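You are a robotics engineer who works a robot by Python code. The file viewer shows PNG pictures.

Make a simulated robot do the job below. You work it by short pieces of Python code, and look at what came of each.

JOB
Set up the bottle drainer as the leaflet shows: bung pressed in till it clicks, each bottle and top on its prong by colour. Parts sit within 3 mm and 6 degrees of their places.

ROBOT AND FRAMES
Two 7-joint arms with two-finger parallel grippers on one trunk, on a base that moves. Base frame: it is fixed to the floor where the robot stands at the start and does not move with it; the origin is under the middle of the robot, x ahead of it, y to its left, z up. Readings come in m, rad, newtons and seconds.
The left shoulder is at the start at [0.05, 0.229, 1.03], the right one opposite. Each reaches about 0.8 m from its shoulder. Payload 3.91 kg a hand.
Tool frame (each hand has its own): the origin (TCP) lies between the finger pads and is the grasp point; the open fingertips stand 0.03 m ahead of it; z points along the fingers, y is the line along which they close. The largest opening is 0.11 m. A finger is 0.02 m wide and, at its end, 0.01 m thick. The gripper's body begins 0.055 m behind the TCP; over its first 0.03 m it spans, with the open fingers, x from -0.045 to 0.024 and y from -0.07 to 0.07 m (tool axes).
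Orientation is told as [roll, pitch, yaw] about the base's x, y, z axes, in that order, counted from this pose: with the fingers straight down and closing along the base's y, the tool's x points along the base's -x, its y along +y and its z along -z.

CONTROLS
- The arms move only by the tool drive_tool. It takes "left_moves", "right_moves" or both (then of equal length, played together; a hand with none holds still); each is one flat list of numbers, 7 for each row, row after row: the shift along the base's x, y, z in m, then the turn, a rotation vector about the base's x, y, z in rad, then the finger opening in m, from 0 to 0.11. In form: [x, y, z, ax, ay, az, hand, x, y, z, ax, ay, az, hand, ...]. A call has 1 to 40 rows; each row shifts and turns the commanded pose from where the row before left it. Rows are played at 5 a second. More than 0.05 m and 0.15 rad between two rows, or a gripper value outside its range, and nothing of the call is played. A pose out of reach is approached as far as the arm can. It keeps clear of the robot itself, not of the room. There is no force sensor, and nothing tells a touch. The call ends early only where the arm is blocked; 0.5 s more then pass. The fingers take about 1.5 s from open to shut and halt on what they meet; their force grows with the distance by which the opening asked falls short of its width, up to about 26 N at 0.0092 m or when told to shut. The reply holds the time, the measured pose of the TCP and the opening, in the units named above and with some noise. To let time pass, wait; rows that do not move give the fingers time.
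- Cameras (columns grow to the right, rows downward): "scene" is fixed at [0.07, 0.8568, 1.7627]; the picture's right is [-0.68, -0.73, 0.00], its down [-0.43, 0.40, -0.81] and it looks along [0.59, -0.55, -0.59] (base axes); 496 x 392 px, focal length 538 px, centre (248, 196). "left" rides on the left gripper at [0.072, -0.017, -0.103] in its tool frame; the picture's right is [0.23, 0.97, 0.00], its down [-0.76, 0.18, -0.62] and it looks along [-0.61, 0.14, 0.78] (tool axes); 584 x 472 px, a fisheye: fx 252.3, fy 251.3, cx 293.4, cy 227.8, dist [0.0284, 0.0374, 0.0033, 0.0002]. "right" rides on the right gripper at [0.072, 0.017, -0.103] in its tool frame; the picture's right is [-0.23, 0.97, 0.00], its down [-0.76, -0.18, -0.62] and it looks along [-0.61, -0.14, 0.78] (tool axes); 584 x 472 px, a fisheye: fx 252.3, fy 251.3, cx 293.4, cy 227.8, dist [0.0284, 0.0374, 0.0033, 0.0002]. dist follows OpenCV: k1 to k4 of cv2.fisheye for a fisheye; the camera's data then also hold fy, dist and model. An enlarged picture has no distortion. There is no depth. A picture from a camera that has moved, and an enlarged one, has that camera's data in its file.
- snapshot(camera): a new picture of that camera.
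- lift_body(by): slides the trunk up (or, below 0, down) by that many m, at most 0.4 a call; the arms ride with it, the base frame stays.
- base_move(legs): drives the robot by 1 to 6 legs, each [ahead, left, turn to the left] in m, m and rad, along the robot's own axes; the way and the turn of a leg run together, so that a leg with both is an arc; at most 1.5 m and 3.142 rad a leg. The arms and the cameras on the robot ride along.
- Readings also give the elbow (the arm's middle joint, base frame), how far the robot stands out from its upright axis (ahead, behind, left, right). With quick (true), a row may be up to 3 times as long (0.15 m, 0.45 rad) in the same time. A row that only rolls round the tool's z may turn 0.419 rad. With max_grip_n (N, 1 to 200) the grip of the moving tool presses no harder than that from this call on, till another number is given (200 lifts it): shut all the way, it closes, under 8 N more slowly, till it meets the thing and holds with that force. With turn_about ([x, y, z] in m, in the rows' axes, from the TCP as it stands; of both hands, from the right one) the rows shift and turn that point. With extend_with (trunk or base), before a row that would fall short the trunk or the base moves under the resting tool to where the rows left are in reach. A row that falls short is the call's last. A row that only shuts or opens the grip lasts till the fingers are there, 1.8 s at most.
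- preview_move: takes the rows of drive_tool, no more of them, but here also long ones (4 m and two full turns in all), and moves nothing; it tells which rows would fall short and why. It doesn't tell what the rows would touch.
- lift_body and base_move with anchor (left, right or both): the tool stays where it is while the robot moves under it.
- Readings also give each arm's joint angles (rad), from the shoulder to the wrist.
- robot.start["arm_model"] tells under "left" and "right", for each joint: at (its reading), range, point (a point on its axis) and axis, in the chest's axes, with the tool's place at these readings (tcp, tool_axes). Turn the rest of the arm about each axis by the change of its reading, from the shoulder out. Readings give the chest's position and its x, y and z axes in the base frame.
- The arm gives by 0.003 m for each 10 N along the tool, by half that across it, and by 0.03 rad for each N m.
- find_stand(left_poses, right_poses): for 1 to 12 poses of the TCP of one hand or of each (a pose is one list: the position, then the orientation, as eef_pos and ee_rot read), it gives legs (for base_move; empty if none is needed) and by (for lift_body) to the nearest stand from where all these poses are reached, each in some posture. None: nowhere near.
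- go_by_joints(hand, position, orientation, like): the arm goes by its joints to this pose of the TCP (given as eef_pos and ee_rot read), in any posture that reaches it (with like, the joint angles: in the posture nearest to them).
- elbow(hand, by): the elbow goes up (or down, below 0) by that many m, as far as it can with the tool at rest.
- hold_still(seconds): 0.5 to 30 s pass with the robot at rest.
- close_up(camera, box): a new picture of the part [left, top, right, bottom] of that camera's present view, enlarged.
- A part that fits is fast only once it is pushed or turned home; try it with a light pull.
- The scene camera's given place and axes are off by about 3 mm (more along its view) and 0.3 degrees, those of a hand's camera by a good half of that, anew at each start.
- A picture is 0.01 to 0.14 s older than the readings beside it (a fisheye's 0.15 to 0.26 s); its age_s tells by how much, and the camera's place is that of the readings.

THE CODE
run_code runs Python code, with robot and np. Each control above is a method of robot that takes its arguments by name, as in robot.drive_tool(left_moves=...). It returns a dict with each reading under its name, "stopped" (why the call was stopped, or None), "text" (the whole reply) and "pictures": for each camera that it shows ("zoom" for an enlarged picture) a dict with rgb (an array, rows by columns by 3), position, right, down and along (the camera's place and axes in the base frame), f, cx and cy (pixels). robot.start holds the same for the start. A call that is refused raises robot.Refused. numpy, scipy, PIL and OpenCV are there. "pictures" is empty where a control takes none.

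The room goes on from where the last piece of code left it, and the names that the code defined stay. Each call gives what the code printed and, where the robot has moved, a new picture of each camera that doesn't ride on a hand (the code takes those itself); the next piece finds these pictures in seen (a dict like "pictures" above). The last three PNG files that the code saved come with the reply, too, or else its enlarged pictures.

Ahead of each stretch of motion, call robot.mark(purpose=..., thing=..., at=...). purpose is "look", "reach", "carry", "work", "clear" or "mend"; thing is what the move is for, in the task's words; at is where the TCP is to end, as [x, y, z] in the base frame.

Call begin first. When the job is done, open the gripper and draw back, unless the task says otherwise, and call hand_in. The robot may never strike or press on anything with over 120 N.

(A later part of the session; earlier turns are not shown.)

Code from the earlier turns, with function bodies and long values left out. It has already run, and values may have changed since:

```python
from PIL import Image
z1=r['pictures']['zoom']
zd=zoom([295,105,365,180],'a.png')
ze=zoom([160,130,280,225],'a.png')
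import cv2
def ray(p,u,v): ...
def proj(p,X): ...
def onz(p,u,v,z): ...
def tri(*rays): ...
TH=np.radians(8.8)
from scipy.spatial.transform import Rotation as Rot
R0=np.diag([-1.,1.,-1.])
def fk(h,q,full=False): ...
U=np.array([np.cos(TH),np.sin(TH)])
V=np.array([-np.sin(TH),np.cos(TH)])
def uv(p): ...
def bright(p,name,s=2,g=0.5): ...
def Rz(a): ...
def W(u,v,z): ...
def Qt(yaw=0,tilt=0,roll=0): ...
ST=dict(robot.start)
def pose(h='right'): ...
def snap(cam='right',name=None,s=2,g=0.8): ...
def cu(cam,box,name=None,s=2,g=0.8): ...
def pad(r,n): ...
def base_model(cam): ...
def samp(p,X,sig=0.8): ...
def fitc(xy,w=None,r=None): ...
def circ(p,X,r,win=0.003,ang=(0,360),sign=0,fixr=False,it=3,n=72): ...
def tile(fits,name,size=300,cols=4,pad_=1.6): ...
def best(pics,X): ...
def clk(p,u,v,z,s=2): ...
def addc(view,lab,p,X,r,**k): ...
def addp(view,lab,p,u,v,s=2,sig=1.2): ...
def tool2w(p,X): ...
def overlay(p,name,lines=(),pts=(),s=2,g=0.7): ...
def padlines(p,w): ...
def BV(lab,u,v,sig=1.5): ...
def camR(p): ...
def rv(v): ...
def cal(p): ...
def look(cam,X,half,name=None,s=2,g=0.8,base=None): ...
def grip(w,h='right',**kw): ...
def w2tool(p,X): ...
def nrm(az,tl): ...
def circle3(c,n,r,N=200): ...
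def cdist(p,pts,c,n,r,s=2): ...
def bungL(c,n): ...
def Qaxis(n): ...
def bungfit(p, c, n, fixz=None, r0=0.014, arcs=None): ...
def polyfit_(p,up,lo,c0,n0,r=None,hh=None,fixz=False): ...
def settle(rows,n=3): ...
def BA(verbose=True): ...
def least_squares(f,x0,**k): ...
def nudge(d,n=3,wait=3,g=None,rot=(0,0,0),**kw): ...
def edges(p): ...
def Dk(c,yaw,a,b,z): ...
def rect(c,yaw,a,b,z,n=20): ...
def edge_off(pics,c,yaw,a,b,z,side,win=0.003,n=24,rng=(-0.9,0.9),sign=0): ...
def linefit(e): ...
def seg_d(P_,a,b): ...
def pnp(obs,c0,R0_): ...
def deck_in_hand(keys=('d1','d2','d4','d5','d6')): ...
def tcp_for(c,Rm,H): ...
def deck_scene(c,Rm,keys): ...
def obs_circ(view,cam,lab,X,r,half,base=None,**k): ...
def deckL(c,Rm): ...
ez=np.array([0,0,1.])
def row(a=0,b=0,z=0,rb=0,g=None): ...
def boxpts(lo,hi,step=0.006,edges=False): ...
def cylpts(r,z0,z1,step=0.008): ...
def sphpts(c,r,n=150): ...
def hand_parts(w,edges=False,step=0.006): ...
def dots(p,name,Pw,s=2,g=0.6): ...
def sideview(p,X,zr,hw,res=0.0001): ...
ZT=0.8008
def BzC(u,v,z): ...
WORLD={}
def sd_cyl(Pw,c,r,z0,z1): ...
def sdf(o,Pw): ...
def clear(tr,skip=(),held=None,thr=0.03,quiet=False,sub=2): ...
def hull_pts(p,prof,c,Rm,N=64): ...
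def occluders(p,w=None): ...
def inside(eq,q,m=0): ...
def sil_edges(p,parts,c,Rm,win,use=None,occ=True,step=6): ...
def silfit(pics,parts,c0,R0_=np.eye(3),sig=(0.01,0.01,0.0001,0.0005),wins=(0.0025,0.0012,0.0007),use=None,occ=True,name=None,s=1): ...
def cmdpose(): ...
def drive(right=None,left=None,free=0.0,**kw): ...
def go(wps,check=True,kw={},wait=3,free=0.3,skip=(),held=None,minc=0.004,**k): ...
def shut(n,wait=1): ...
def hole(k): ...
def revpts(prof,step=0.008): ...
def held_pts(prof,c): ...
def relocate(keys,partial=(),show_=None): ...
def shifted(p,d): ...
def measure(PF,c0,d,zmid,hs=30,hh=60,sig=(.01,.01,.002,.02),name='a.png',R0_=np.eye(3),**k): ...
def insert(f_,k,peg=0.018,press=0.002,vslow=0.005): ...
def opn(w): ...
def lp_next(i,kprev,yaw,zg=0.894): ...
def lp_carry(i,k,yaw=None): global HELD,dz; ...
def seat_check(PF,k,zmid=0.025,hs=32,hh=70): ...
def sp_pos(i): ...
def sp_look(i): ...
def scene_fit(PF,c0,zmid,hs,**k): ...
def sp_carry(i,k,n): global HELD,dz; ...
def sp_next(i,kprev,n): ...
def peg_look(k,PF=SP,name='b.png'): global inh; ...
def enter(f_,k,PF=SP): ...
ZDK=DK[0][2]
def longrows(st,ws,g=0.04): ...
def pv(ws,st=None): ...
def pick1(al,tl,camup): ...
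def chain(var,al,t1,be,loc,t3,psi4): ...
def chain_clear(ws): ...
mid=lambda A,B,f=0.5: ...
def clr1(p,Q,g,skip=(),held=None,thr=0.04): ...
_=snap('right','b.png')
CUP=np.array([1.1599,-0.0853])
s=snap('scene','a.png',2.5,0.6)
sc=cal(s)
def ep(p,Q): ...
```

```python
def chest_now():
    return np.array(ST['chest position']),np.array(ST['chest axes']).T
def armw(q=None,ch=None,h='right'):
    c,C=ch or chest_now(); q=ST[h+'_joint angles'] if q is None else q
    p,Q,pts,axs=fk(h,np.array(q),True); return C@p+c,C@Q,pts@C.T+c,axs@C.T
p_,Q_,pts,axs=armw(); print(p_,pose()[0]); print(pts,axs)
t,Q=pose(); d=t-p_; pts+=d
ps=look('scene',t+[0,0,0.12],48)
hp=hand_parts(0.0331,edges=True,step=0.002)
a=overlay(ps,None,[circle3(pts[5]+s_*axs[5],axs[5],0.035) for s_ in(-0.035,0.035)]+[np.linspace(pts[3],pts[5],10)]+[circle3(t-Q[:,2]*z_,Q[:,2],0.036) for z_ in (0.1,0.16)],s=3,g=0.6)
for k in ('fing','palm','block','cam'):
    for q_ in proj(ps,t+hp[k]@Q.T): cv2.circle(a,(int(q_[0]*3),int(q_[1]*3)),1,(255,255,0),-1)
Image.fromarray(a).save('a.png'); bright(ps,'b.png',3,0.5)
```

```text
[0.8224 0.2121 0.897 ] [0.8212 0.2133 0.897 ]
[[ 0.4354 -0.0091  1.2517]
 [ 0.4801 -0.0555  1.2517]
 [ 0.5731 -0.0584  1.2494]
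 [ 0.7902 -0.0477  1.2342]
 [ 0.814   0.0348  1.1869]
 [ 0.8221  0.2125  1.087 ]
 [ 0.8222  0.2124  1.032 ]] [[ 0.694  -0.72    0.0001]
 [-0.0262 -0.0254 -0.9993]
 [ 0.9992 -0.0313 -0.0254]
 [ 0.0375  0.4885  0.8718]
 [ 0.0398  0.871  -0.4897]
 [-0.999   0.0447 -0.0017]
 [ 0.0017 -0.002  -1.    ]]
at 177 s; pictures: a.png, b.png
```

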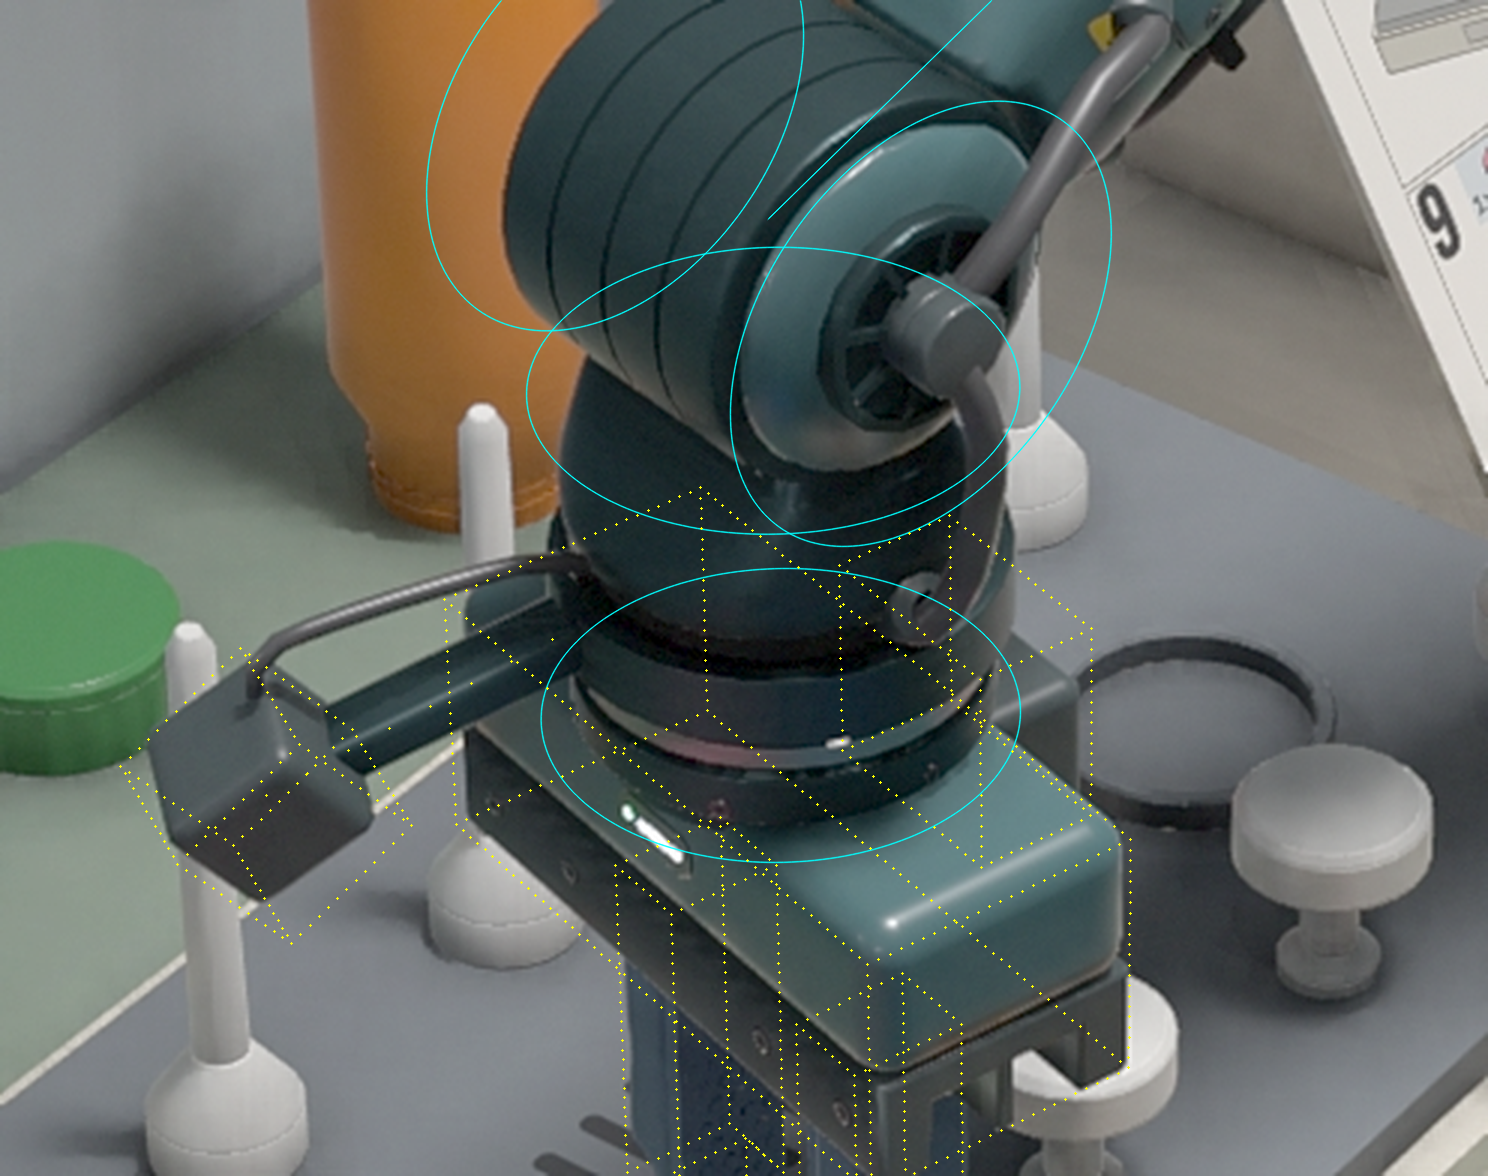

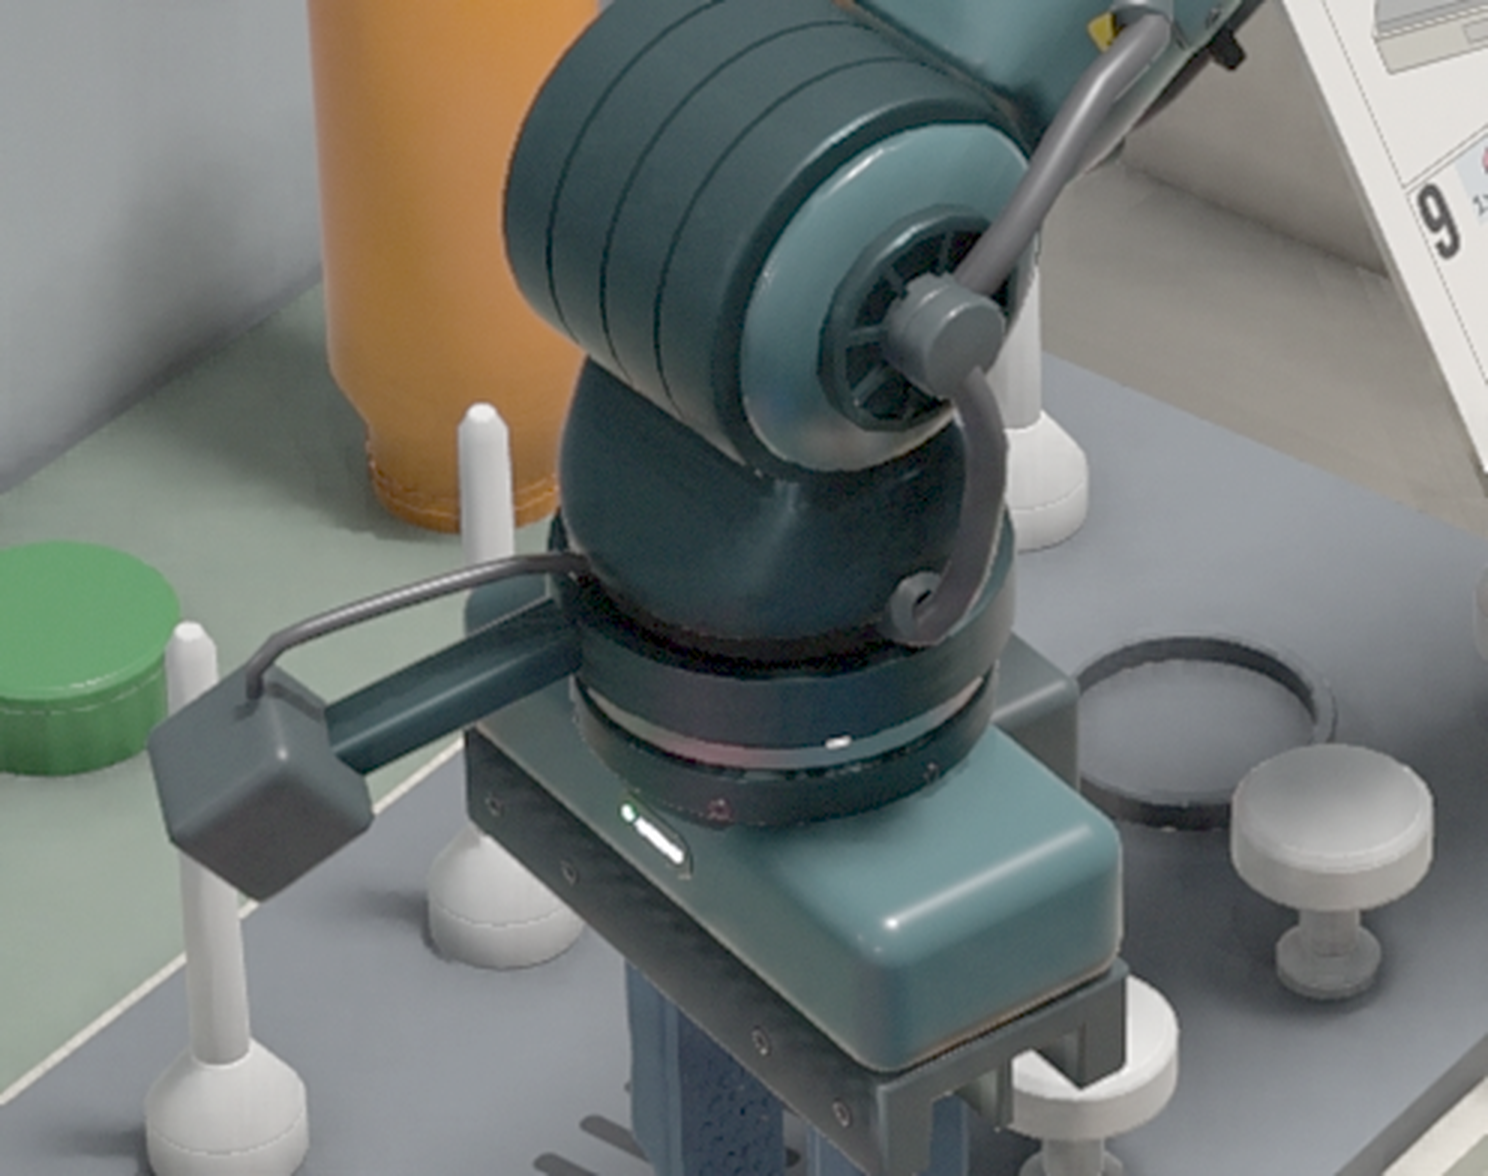

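```python
w1=cal(cu('scene',[150,330,230,392],'a.png',2,0.4))
rc=look('right',np.r_[CUP,0.86],45,'b.png',2,0.6)
lw=cu('left',[0,80,200,350],'c.png',2,0.5)
```

```text
at 177 s; pictures: a.png, b.png, c.png
```

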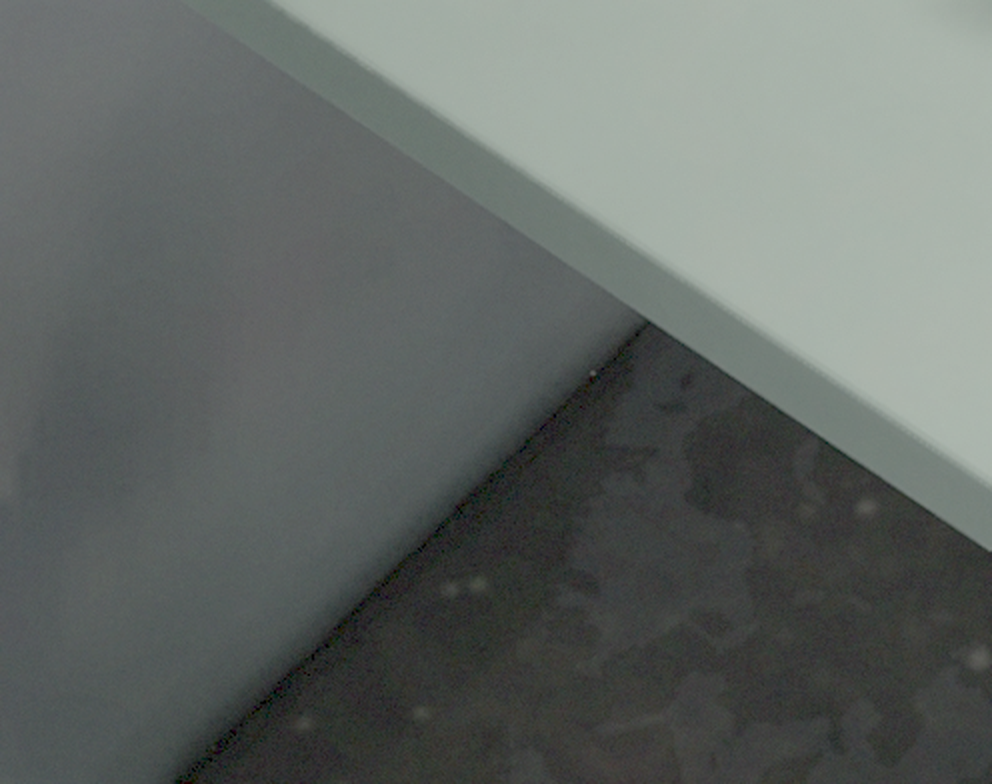

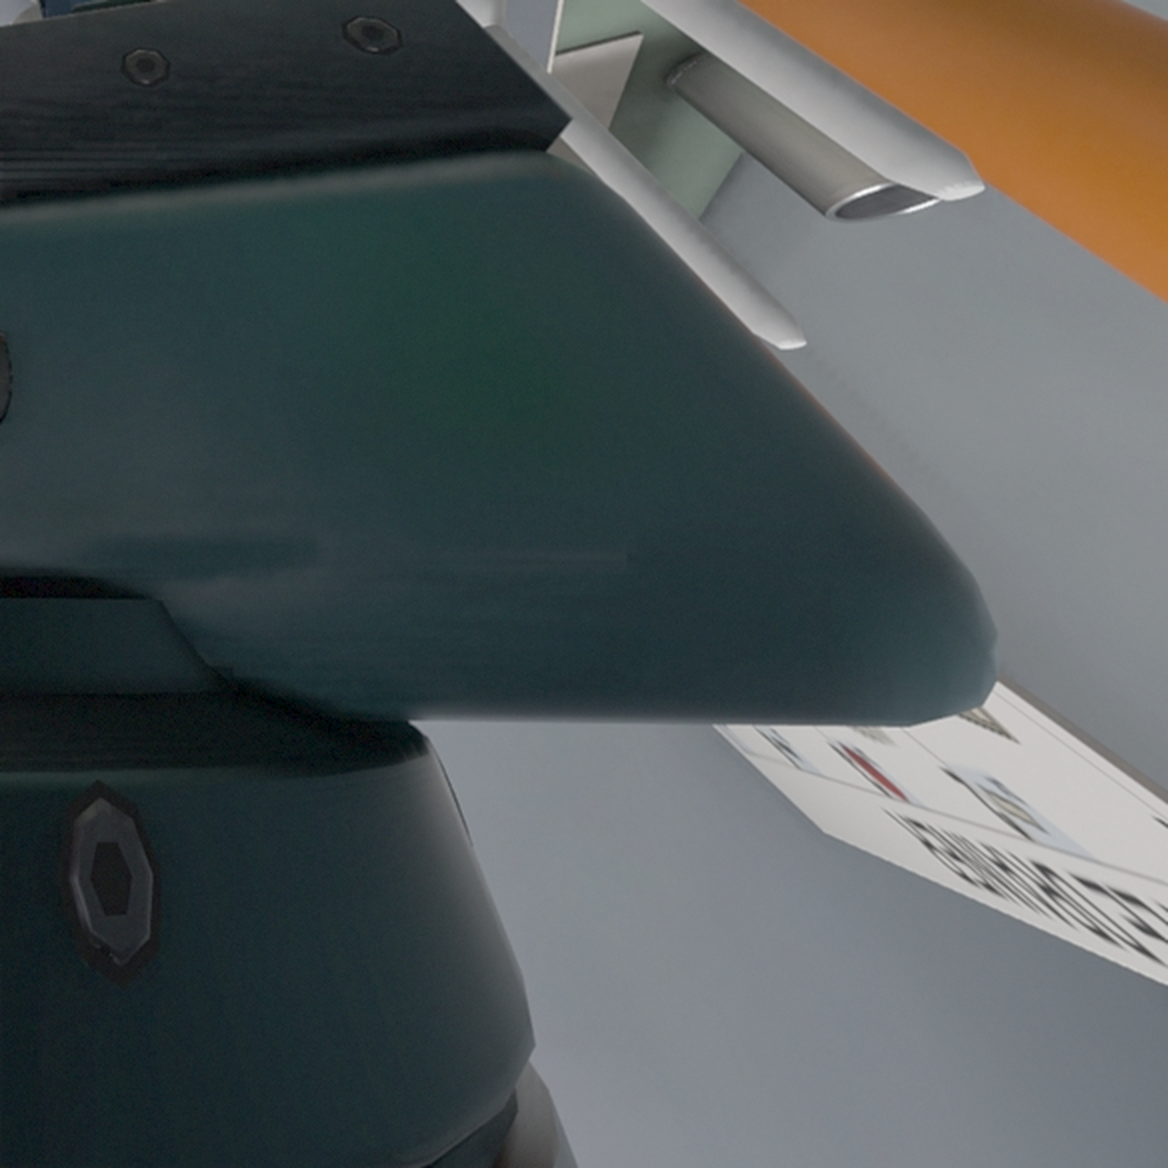

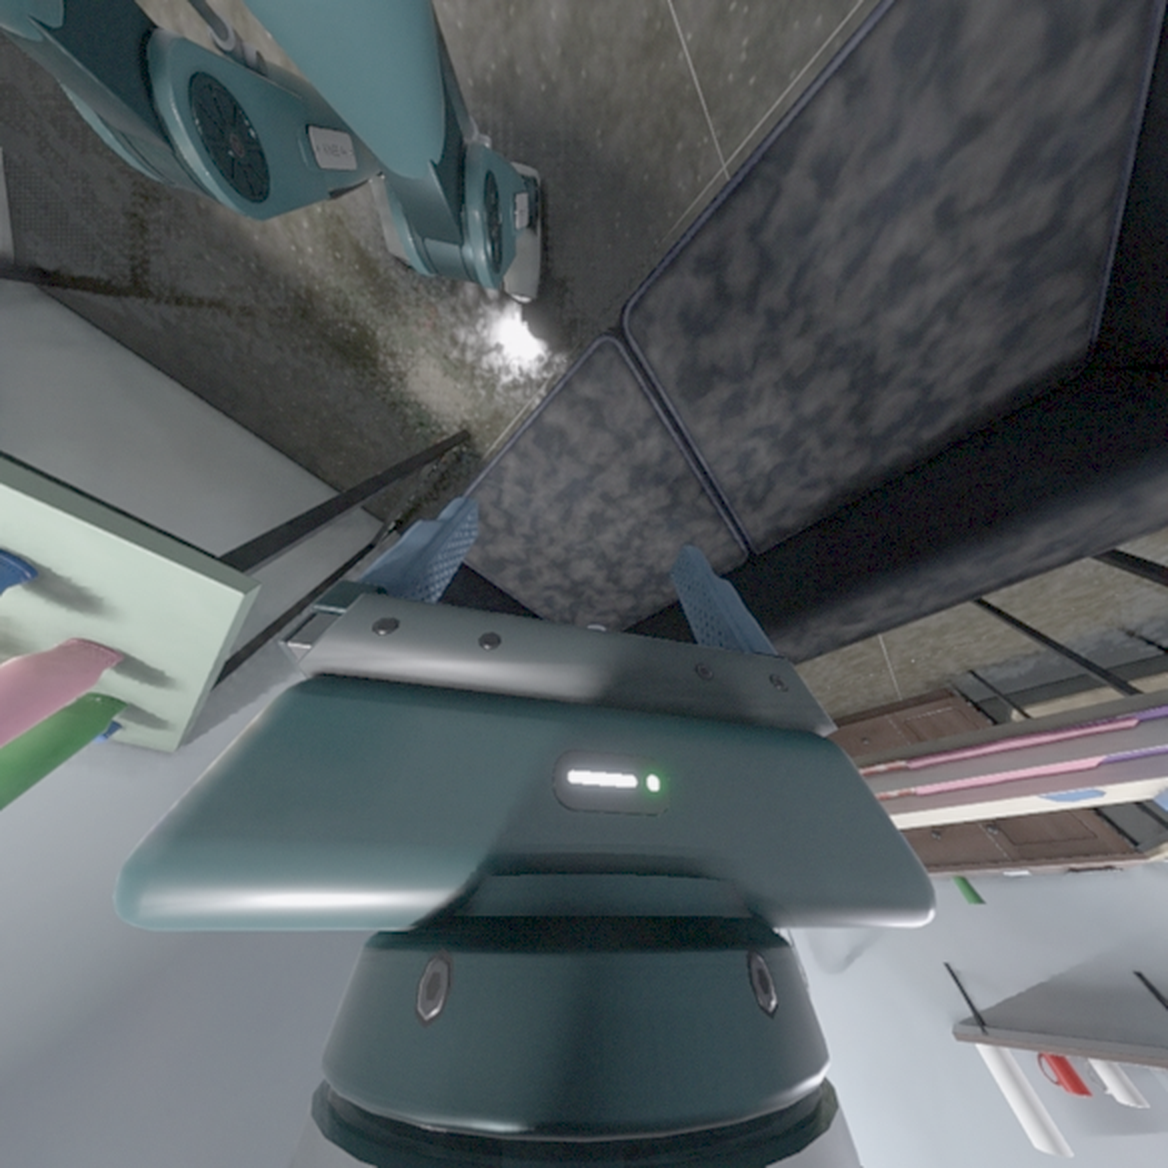

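```python
U3=lambda X:np.round(np.r_[uv(X),X[2]],4)
for px in ((648,322),(420,548),(176,783)): print('wall',U3(clk(w1,*px,0)))
zec=cal(ze); z1c=cal(z1)
X,e=tri(ray(zec,729/2.5,249/2.5),ray(rc,884/2,202/2)); print('cup top',U3(X),e)
X,e=tri(ray(z1c,779/2.5,33/2.5),ray(rc,825/2,834/2)); print('leaflet top right',U3(X),e)
X,e=tri(ray(zec,731/2.5,570/2.5),ray(rc,641/2,33/2)); print('stand corner',U3(X),e)
print('tl',U3(onz(z1c,232/2.5,348/2.5,1.064)))
for px in ((0,835),(420,552),(610,424),(803,297),(968,183)): print('table edge',U3(onz(zec,px[0]/2.5,px[1]/2.5,ZT)))
for px in ((745,153),(700,218)): print('table edge h',U3(onz(rc,px[0]/2,px[1]/2,ZT)))
print('rib',U3(onz(zec,928/2.5,462/2.5,ZT+0.003)),U3(onz(zec,1130/2.5,548/2.5,ZT+0.003)))
CP=[[(0.019,0),(0.021,0.003),(0.021,0.075)]]
fc=silfit([zec],CP,np.r_[CUP,ZT],occ=False,name='a.png',s=2); print(U3(fc['c']),fc['n'],fc['res'],fc['grow'])
BP=[[(0.018,0),(0.018,0.018)],[(0.018,0.018),(0.0262,0.034),(0.0262,0.162),(0.021,0.17)]]
fb=silfit([zec],BP,np.r_[WORLD['bot_orange'][1],ZT],occ=False,name='b.png',s=2.5); print(U3(fb['c']),fb['n'],fb['res'],fb['grow'])
```

```text
wall [ 0.5635 -0.4165  0.    ]
wall [ 0.5623 -0.3101  0.    ]
wall [ 0.5627 -0.2052  0.    ]
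cup top [ 0.5196 -0.5667  0.8743] [0.0013373478298825067, 0.001337347829882108]
leaflet top right [ 0.4352 -0.935   1.0647] [0.00015567315996359963, 0.00015567315996342098]
stand corner [ 0.4821 -0.5186  0.7982] [0.00027849911451246546, 0.00027849911451237477]
tl [ 0.4392 -0.5151  1.064 ]
table edge [ 0.5595 -0.2865  0.8008]
table edge [ 0.5606 -0.4648  0.8008]
table edge [ 0.5611 -0.5541  0.8008]
table edge [ 0.5605 -0.6498  0.8008]
table edge [ 0.5621 -0.7398  0.8008]
table edge h [ 0.5615 -0.6834  0.8008]
table edge h [ 0.5599 -0.7803  0.8008]
rib [ 0.4665 -0.5955  0.8038] [ 0.3894 -0.5964  0.8038]
[ 0.5225 -0.5677  0.8008] [16] 0.143 0.07
[ 0.4903 -0.4335  0.8008] [30] 0.236 0.41
at 177 s; pictures: a.png, b.png
```

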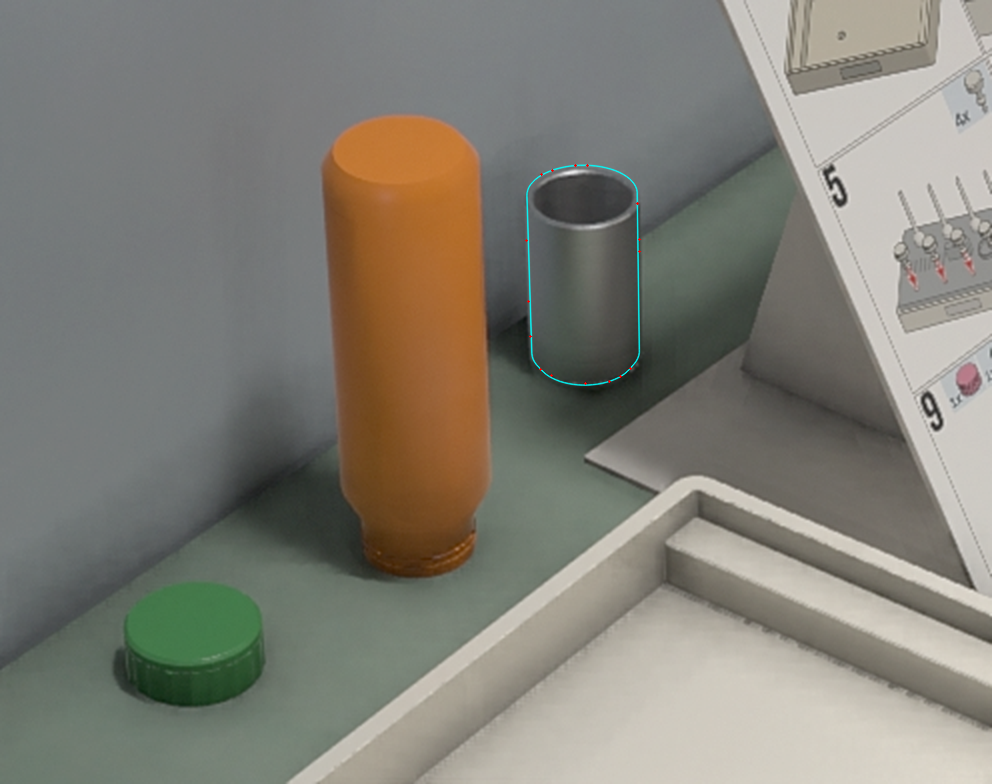

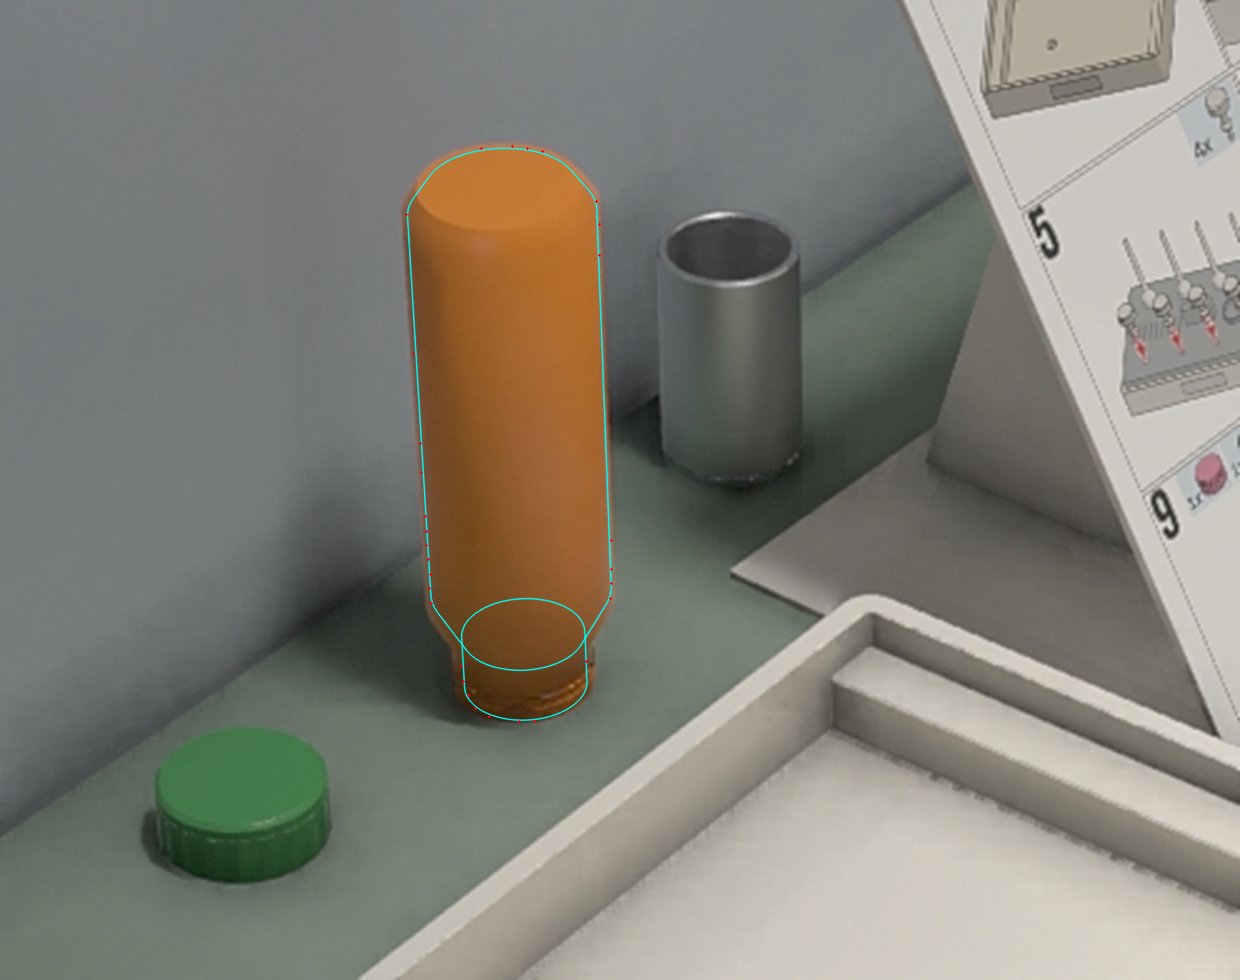

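```python
RT=Rz(TH)
CUP=W(0.521,-0.5672,0)[:2]
WORLD['cup']=('cyl',CUP,0.021,ZT,0.8758)
WORLD['bot_orange']=('cyl',W(0.490,-0.4335,0)[:2],0.0278,ZT,0.9715)
WORLD['wall']=('box',W(0.662,-0.4,1.0),RT,np.array([0.1,1.2,1.2]))
WORLD['Ld4']=('cyl',hole('d4')[:2],0.017,ZDK,ZDK+0.036)
print('leaflet bottom',U3(onz(z1c,987/2.5,588/2.5,ZT+0.004)),U3(onz(z1c,520/2.5,960/2.5,ZT+0.004)))
a_=np.array([0.286,0.803]); b_=np.array([0.438,1.0645]); L_=np.linalg.norm(b_-a_); e_=(b_-a_)/L_; n_=np.array([e_[1],-e_[0]])
m_=(a_+b_)/2+0.002*n_
WORLD['leaflet']=('box',W(m_[0],-0.725,m_[1]),RT@np.array([[n_[0],0,e_[0]],[0,1,0],[n_[1],0,e_[1]]]),np.array([0.003,0.211,L_/2]))
WORLD['rib']=('box',W(0.41,-0.725,0.86),RT,np.array([0.057,0.13,0.06]))
WORLD['stand']=('box',W(0.385,-0.725,0.802),RT,np.array([0.098,0.208,0.002]))
def hp2(w):
    d=hand_parts(w,step=0.006); d['flange']=cylpts(0.035,-0.10,-0.16); d.pop('wrist'); return d
_H2={}
def segpts(a,b,r,n=14,m=12,cap=False):
    ax=(b-a)/np.linalg.norm(b-a); e1=np.cross(ax,[0.3,0.5,0.81]); e1/=np.linalg.norm(e1); e2=np.cross(ax,e1)
    an=np.linspace(0,2*np.pi,m,endpoint=False); C=np.outer(np.cos(an),e1)+np.outer(np.sin(an),e2)
    P=(np.linspace(a,b,n)[:,None]+r*C[None]).reshape(-1,3)
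    return np.vstack([P]+([a+0.5*r*C,b+0.5*r*C,[a],[b]] if cap else []))
def elbow_at(sh,wr,sw):
    "sw: 0 = straight up, +90 = out to the right"
    d=np.linalg.norm(wr-sh); ax=(wr-sh)/d; L1=0.3107;L2=0.3107
    x=min(d/2,L1); h=np.sqrt(max(L1**2-x**2,0)); up=ez-ax*(ez@ax); up/=np.linalg.norm(up); rt=np.cross(ax,up)
    return sh+x*ax+h*(np.cos(np.radians(sw))*up+np.sin(np.radians(sw))*rt)
def body_pts(p,Q,w,el,held=None):
    w=round(float(w),3)
    if w not in _H2: _H2[w]=hp2(w)
    d={k:p+v@Q.T for k,v in _H2[w].items()}
    wr=p-0.19*Q[:,2]; f=(el-wr)/np.linalg.norm(el-wr); a6=np.cross(f,Q[:,2]); a6/=np.linalg.norm(a6)
    d['wrist']=np.vstack([segpts(wr-0.028*a6,wr+0.028*a6,0.033,8,24,True),segpts(wr-0.042*a6,wr+0.042*a6,0.008,2,6,True)])
    d['fore']=segpts(wr+0.03*f,el,0.033,40,16)
    if held is not None: d['held']=p+held@Q.T
    return d
def clr2(p,Q,w,el,keys,held=None,n=3):
    d=body_pts(p,Q,w,el,held); names=np.concatenate([[k]*len(v) for k,v in d.items()]); Pw=np.vstack(list(d.values())); out=[]
    for k in keys:
        s_=sdf(WORLD[k],Pw); j=s_.argmin(); out.append((round(float(s_[j]),4),k,str(names[j])))
    return sorted(out)[:n]
print(np.linalg.norm(pts[3]-pts[1]),np.linalg.norm(pts[5]-pts[3]),ez)
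KEYS=['wall','leaflet','bot_orange','Ld3','rib']
SH=W(-0.01,-0.55,1.27); res=[]
for sw in (0,70):
  res=[]
  for flip in (0,1):
    for yaw in range(-75,46,5):
      for tl in range(0,66,4):
        Q_=Qt(yaw,tl) if not flip else Qt(yaw+180,-tl)
        g=np.r_[CUP,0.875-0.012]; p_=g-0.018*Q_[:,2]
        o=clr2(p_,Q_,0.054,elbow_at(SH,p_-0.19*Q_[:,2],sw),KEYS); res.append((o[0][0],flip,yaw,tl,o))
  res.sort(key=lambda x:-x[0]); print('swivel',sw)
  for x in res[:14]: print(x)
```

```text
leaflet bottom [ 0.2879 -0.9364  0.8048] [ 0.2933 -0.5319  0.8048]
0.3106215582205894 0.3006319057419659 [0. 0. 1.]
swivel 0
(0.0083, 0, 0, 8, [(0.0083, 'leaflet', 'cam'), (0.0087, 'wall', 'block'), (0.0234, 'rib', 'palm')])
(0.0072, 0, -5, 8, [(0.0072, 'wall', 'block'), (0.0094, 'leaflet', 'cam'), (0.0195, 'rib', 'palm')])
(0.0072, 0, 5, 8, [(0.0072, 'wall', 'block'), (0.008, 'leaflet', 'cam'), (0.0254, 'rib', 'palm')])
(0.0061, 0, -10, 8, [(0.0061, 'wall', 'block'), (0.0112, 'leaflet', 'cam'), (0.0163, 'rib', 'palm')])
(0.0061, 0, 10, 8, [(0.0061, 'wall', 'block'), (0.0084, 'leaflet', 'cam'), (0.027, 'rib', 'palm')])
(0.0051, 0, -15, 8, [(0.0051, 'wall', 'block'), (0.0117, 'leaflet', 'fore'), (0.0138, 'rib', 'palm')])
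(0.0051, 0, 15, 8, [(0.0051, 'wall', 'block'), (0.0084, 'leaflet', 'cam'), (0.0281, 'rib', 'palm')])
(0.0045, 0, -20, 8, [(0.0045, 'wall', 'block'), (0.012, 'leaflet', 'fore'), (0.0124, 'rib', 'palm')])
(0.0045, 0, 20, 8, [(0.0045, 'wall', 'block'), (0.0086, 'leaflet', 'cam'), (0.0289, 'rib', 'palm')])
(0.0041, 0, -25, 8, [(0.0041, 'wall', 'block'), (0.0119, 'rib', 'palm'), (0.0125, 'leaflet', 'fore')])
(0.0041, 0, 25, 8, [(0.0041, 'wall', 'block'), (0.0094, 'leaflet', 'cam'), (0.0293, 'rib', 'palm')])
(0.0035, 0, -30, 12, [(0.0035, 'leaflet', 'wrist'), (0.0063, 'wall', 'palm'), (0.0094, 'rib', 'palm')])
(0.0029, 0, -5, 12, [(0.0029, 'leaflet', 'wrist'), (0.0138, 'wall', 'block'), (0.0143, 'rib', 'palm')])
(0.0027, 0, -50, 32, [(0.0027, 'wall', 'fing'), (0.003, 'leaflet', 'fore'), (0.0045, 'bot_orange', 'cam')])
swivel 70
(0.0022, 0, 0, 4, [(0.0022, 'wall', 'block'), (0.007, 'leaflet', 'fore'), (0.0287, 'rib', 'palm')])
(0.0017, 0, -30, 8, [(0.0017, 'leaflet', 'fore'), (0.0017, 'wall', 'palm'), (0.0119, 'rib', 'palm')])
(0.0012, 0, -25, 8, [(0.0012, 'leaflet', 'fore'), (0.0041, 'wall', 'block'), (0.0119, 'rib', 'palm')])
(0.001, 0, 30, 8, [(0.001, 'leaflet', 'fore'), (0.0017, 'wall', 'palm'), (0.0293, 'rib', 'palm')])
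(0.0008, 0, -5, 4, [(0.0008, 'wall', 'block'), (0.0071, 'leaflet', 'fore'), (0.0247, 'rib', 'palm')])
(0.0008, 0, 5, 4, [(0.0008, 'wall', 'block'), (0.007, 'leaflet', 'fore'), (0.0308, 'rib', 'palm')])
(0.0007, 0, -20, 8, [(0.0007, 'leaflet', 'fore'), (0.0045, 'wall', 'block'), (0.0124, 'rib', 'palm')])
(0.0006, 0, 25, 8, [(0.0006, 'leaflet', 'fore'), (0.0041, 'wall', 'block'), (0.0293, 'rib', 'palm')])
(0.0005, 0, -40, 48, [(0.0005, 'bot_orange', 'palm'), (0.0011, 'leaflet', 'fore'), (0.0049, 'wall', 'fing')])
(0.0005, 1, -40, 48, [(0.0005, 'bot_orange', 'palm'), (0.0011, 'leaflet', 'fore'), (0.0049, 'wall', 'fing')])
(0.0004, 0, -15, 8, [(0.0004, 'leaflet', 'fore'), (0.0051, 'wall', 'block'), (0.0138, 'rib', 'palm')])
(0.0003, 0, 20, 8, [(0.0003, 'leaflet', 'fore'), (0.0045, 'wall', 'block'), (0.0289, 'rib', 'palm')])
(0.0002, 0, 15, 8, [(0.0002, 'leaflet', 'fore'), (0.0051, 'wall', 'block'), (0.0281, 'rib', 'palm')])
(0.0, 0, -10, 8, [(0.0, 'leaflet', 'fore'), (0.0061, 'wall', 'block'), (0.0163, 'rib', 'palm')])
at 177 s; pictures: none, as the robot has not moved
```

```python
X,e=tri(ray(sc,1057/2.5,927/2.5),ray(lw,332/2,148/2)); print('tag',U3(X),e)
c0,C0=chest_now(); print('in chest frame',C0.T@(X-c0))
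lw2=cu('left',[0,0,300,200],'a.png',2,0.5)
rb=cal(_); bright(rb,'b.png',2,0.5); print(U3(rb['position']),U3(lw2['position']))
SH=W(-0.01,-0.62,1.27)
for sw in (0,70):
  res=[]
  for yaw in range(-110,-40,5):
    for tl in (0,4,8,12):
      for rl in (-4,-2,0,2,4):
        Q_=Qt(yaw,tl,rl); y=Q_[:,1].copy(); y[2]=0; y/=np.linalg.norm(y)
        g=np.r_[CUP,0.876-0.010]-0.019*y; p_=g-0.021*Q_[:,2]
        o=clr2(p_,Q_,0.016,elbow_at(SH,p_-0.19*Q_[:,2],sw),KEYS); res.append((o[0][0],yaw,tl,rl,o))
  res.sort(key=lambda x:-x[0]); print('swivel',sw)
  for x in res[:10]: print(x)
```

```text
tag [-0.4517  0.6025  1.8425] [0.026181965595535633, 0.026181965595535636]
in chest frame [0.3971 0.7927 0.5908]
[ 0.0346 -0.158   0.9734] [-0.3474  0.0885  0.9932]
swivel 0
(0.0104, -90, 0, 4, [(0.0104, 'wall', 'palm'), (0.0113, 'leaflet', 'wrist'), (0.0184, 'rib', 'palm')])
(0.0085, -95, 0, 4, [(0.0085, 'wall', 'palm'), (0.0111, 'leaflet', 'wrist'), (0.021, 'rib', 'palm')])
(0.0085, -85, 0, 4, [(0.0085, 'wall', 'palm'), (0.0118, 'leaflet', 'wrist'), (0.0167, 'rib', 'fing')])
(0.0081, -90, 4, 4, [(0.0081, 'leaflet', 'wrist'), (0.0104, 'wall', 'palm'), (0.0134, 'bot_orange', 'cam')])
(0.008, -95, 4, 4, [(0.008, 'wall', 'palm'), (0.0093, 'leaflet', 'wrist'), (0.015, 'bot_orange', 'cam')])
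(0.0077, -90, 0, 2, [(0.0077, 'wall', 'palm'), (0.0185, 'leaflet', 'fore'), (0.0204, 'rib', 'palm')])
(0.0077, -90, 4, 2, [(0.0077, 'wall', 'palm'), (0.0144, 'bot_orange', 'cam'), (0.0157, 'leaflet', 'wrist')])
(0.0073, -85, 4, 4, [(0.0073, 'leaflet', 'wrist'), (0.0089, 'wall', 'palm'), (0.0139, 'bot_orange', 'cam')])
(0.0068, -80, 4, 4, [(0.0068, 'leaflet', 'wrist'), (0.0077, 'wall', 'palm'), (0.0163, 'bot_orange', 'cam')])
(0.0067, -100, 0, 4, [(0.0067, 'wall', 'palm'), (0.0111, 'leaflet', 'wrist'), (0.0238, 'rib', 'palm')])
swivel 70
(0.0077, -90, 0, 2, [(0.0077, 'wall', 'palm'), (0.0084, 'leaflet', 'fore'), (0.0204, 'rib', 'palm')])
(0.0077, -90, 4, 2, [(0.0077, 'wall', 'palm'), (0.0082, 'leaflet', 'fore'), (0.0144, 'bot_orange', 'cam')])
(0.0062, -85, 4, 2, [(0.0062, 'wall', 'palm'), (0.0077, 'leaflet', 'fore'), (0.0139, 'bot_orange', 'cam')])
(0.0058, -100, 4, 4, [(0.0058, 'wall', 'palm'), (0.0062, 'leaflet', 'fore'), (0.0186, 'bot_orange', 'cam')])
(0.0057, -95, 0, 2, [(0.0057, 'wall', 'palm'), (0.0085, 'leaflet', 'fore'), (0.0225, 'rib', 'palm')])
(0.0057, -85, 0, 2, [(0.0057, 'wall', 'palm'), (0.0084, 'leaflet', 'fore'), (0.0179, 'rib', 'fing')])
(0.0053, -95, 4, 2, [(0.0053, 'wall', 'palm'), (0.0089, 'leaflet', 'fore'), (0.0169, 'bot_orange', 'cam')])
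(0.0052, -105, 0, 4, [(0.0052, 'leaflet', 'fore'), (0.0053, 'wall', 'palm'), (0.0265, 'rib', 'palm')])
(0.0052, -95, 4, 4, [(0.0052, 'leaflet', 'fore'), (0.008, 'wall', 'palm'), (0.015, 'bot_orange', 'cam')])
(0.005, -90, 0, 0, [(0.005, 'wall', 'palm'), (0.0118, 'leaflet', 'fore'), (0.0215, 'rib', 'fing')])
at 177 s; pictures: a.png, b.png
```

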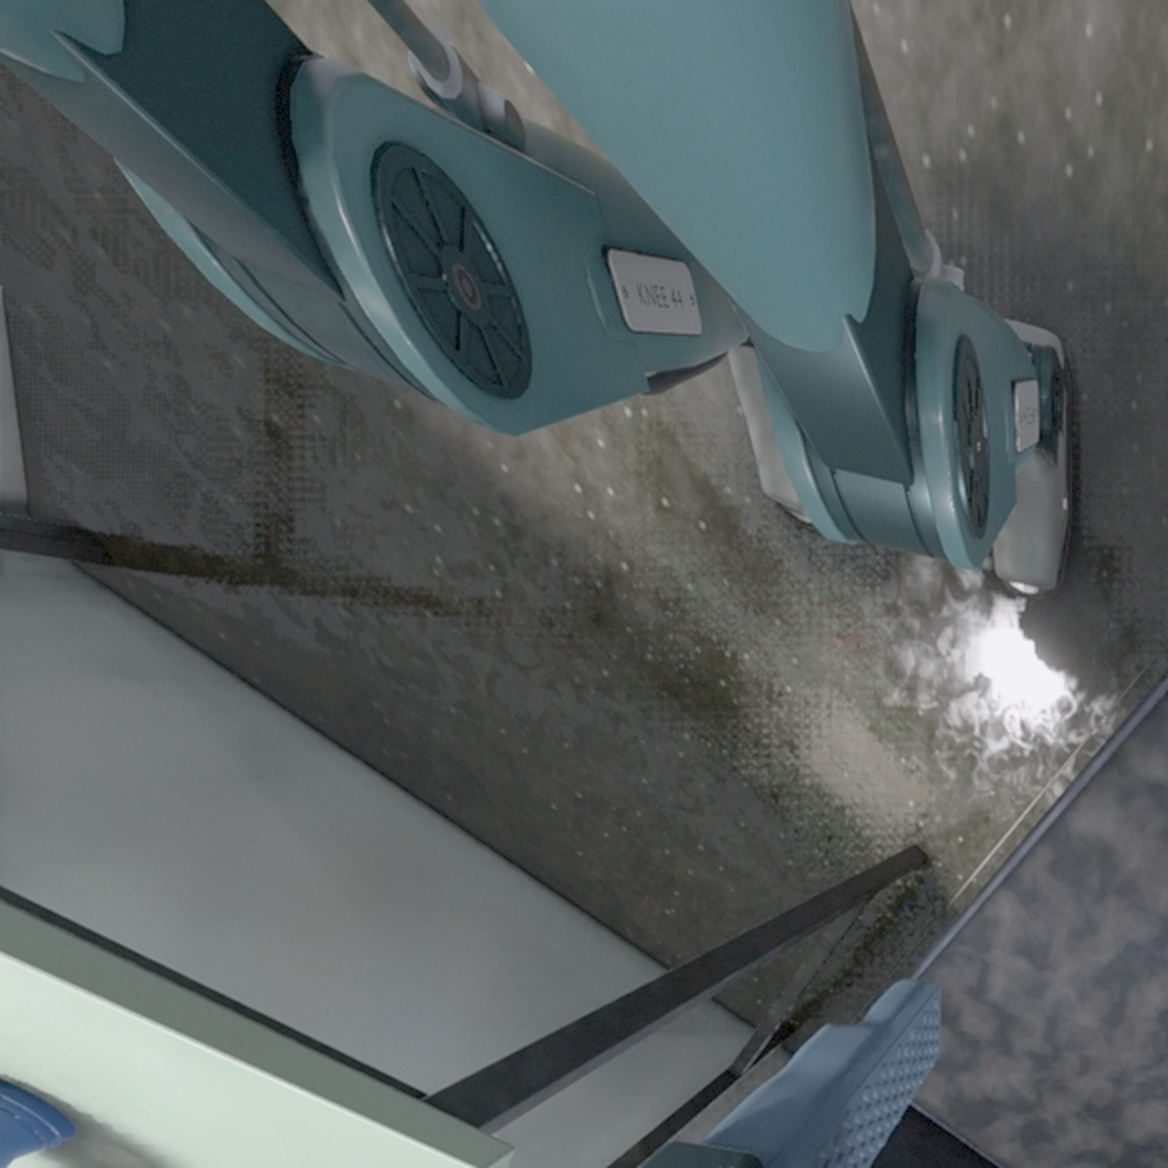

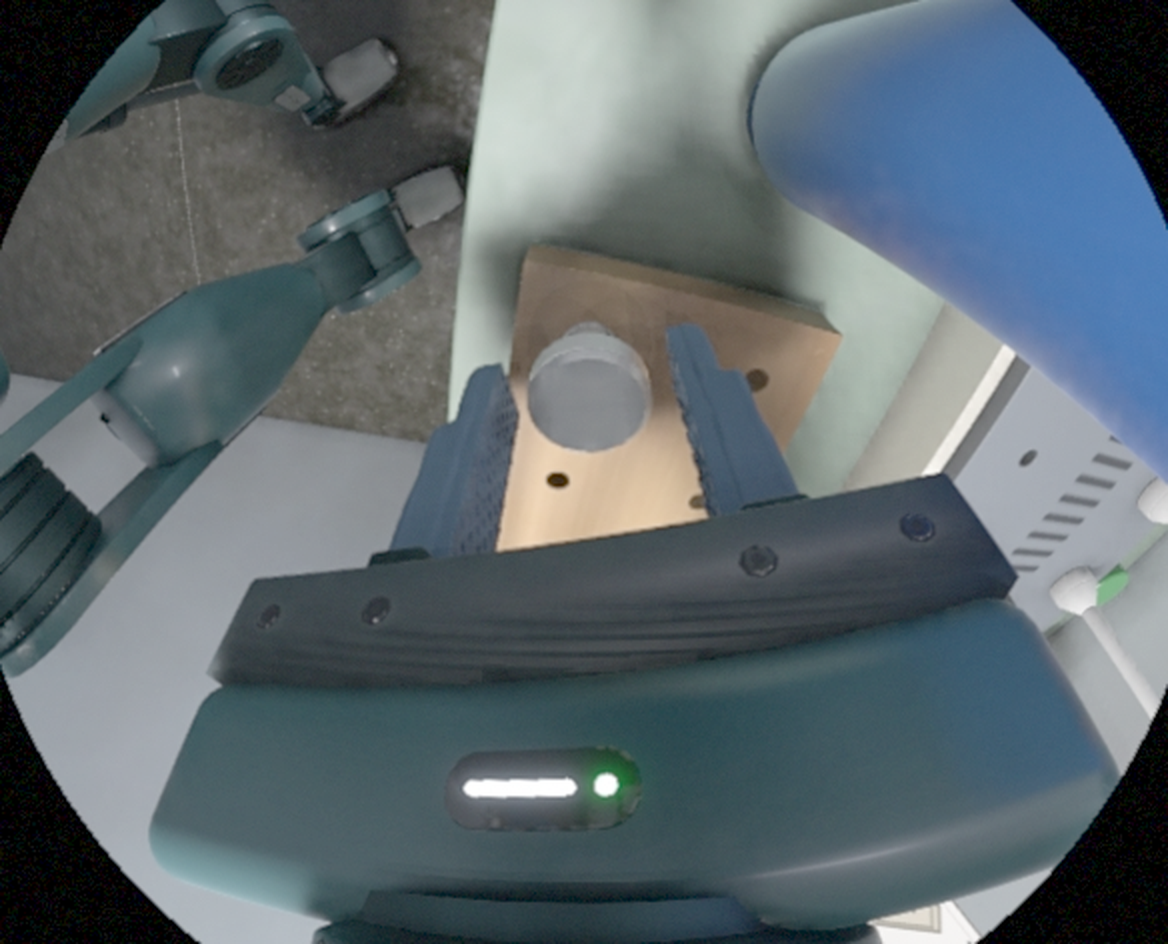

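```python
for px in ((20,670),(130,555),(230,440),(330,310),(410,275),(460,195)):
    o,d=ray(rb,px[0]/2,px[1]/2); out=[]
    for u in (-0.12,-0.16,-0.2,-0.24):
        k=(u-uv(o)[0])/(d[:2]@U); X=o+k*d; out.append(np.round(np.r_[uv(X),X[2]],3))
    print(px,*out)
# knee and hip of the right leg
for nm,a1,a2 in (('knee',(365,245),(370,350)),):
    X,e=tri(ray(rb,a1[0]/2,a1[1]/2),ray(lw2,a2[0]/2,a2[1]/2)); print(nm,U3(X),e,C0.T@(X-c0))
X,e=tri(ray(rb,245/2,65/2),ray(lw2,850/2,450/2)); print('left knee',U3(X),e,C0.T@(X-c0))
X,e=tri(ray(rb,178/2,375/2),ray(sc,1010/2.5,880/2.5)); print('thigh',U3(X),e,C0.T@(X-c0))
X,e=tri(ray(rb,125/2,430/2),ray(sc,1057/2.5,927/2.5)); print('tag',U3(X),e,C0.T@(X-c0))
st=cu('scene',[340,240,496,392],'a.png',2,0.5)
# epipolar lines of the thigh's outline in the scene picture
Ls=[]
for px in ((20,670),(130,555),(230,440),(330,310),(30,530)):
    o,d=ray(rb,px[0]/2,px[1]/2); Ls.append(np.array([o+k*d for k in np.linspace(0.2,0.9,30)]))
pp=[]
for px in ((20,670),(130,555),(230,440),(330,310),(30,530)):
    o,d=ray(rb,px[0]/2,px[1]/2)
    for u in (-0.1,-0.2): pp.append(o+(u-uv(o)[0])/(d[:2]@U)*d)
_a=overlay(cal(st),'a.png',Ls,pp,s=2,g=0.5)
```

```text
(20, 670) [-0.12  -0.31   0.939] [-0.16  -0.35   0.929] [-0.2   -0.389  0.92 ] [-0.24  -0.429  0.911]
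(130, 555) [-0.12  -0.322  0.877] [-0.16  -0.365  0.853] [-0.2   -0.407  0.828] [-0.24  -0.45   0.803]
(230, 440) [-0.12  -0.328  0.792] [-0.16  -0.372  0.745] [-0.2   -0.416  0.699] [-0.24  -0.46   0.652]
(330, 310) [-0.12  -0.314  0.655] [-0.16  -0.355  0.573] [-0.2   -0.395  0.49 ] [-0.24  -0.435  0.408]
(410, 275) [-0.12  -0.357  0.453] [-0.16  -0.409  0.319] [-0.2   -0.46   0.184] [-0.24  -0.512  0.05 ]
(460, 195) [-0.12  -0.307  0.229] [-0.16  -0.346  0.036] [-0.2   -0.385 -0.156] [-0.24  -0.423 -0.349]
knee [-0.1454 -0.3037  0.5136] [0.00610957213289657, 0.00610957213289655] [ 0.1255 -0.1245 -0.7382]
left knee [-0.3003 -0.1403  0.4671] [0.008631824222824278, 0.008631824222824262] [ 0.0929  0.0982 -0.7846]
thigh [-0.2044 -0.3327  0.7249] [0.006917251642675572, 0.00691725164267543] [ 0.0607 -0.1143 -0.5268]
tag [-0.2541 -0.3479  0.7273] [0.037539857347318184, 0.03753985734731805] [ 0.0112 -0.0981 -0.5245]
at 177 s; pictures: a.png
```

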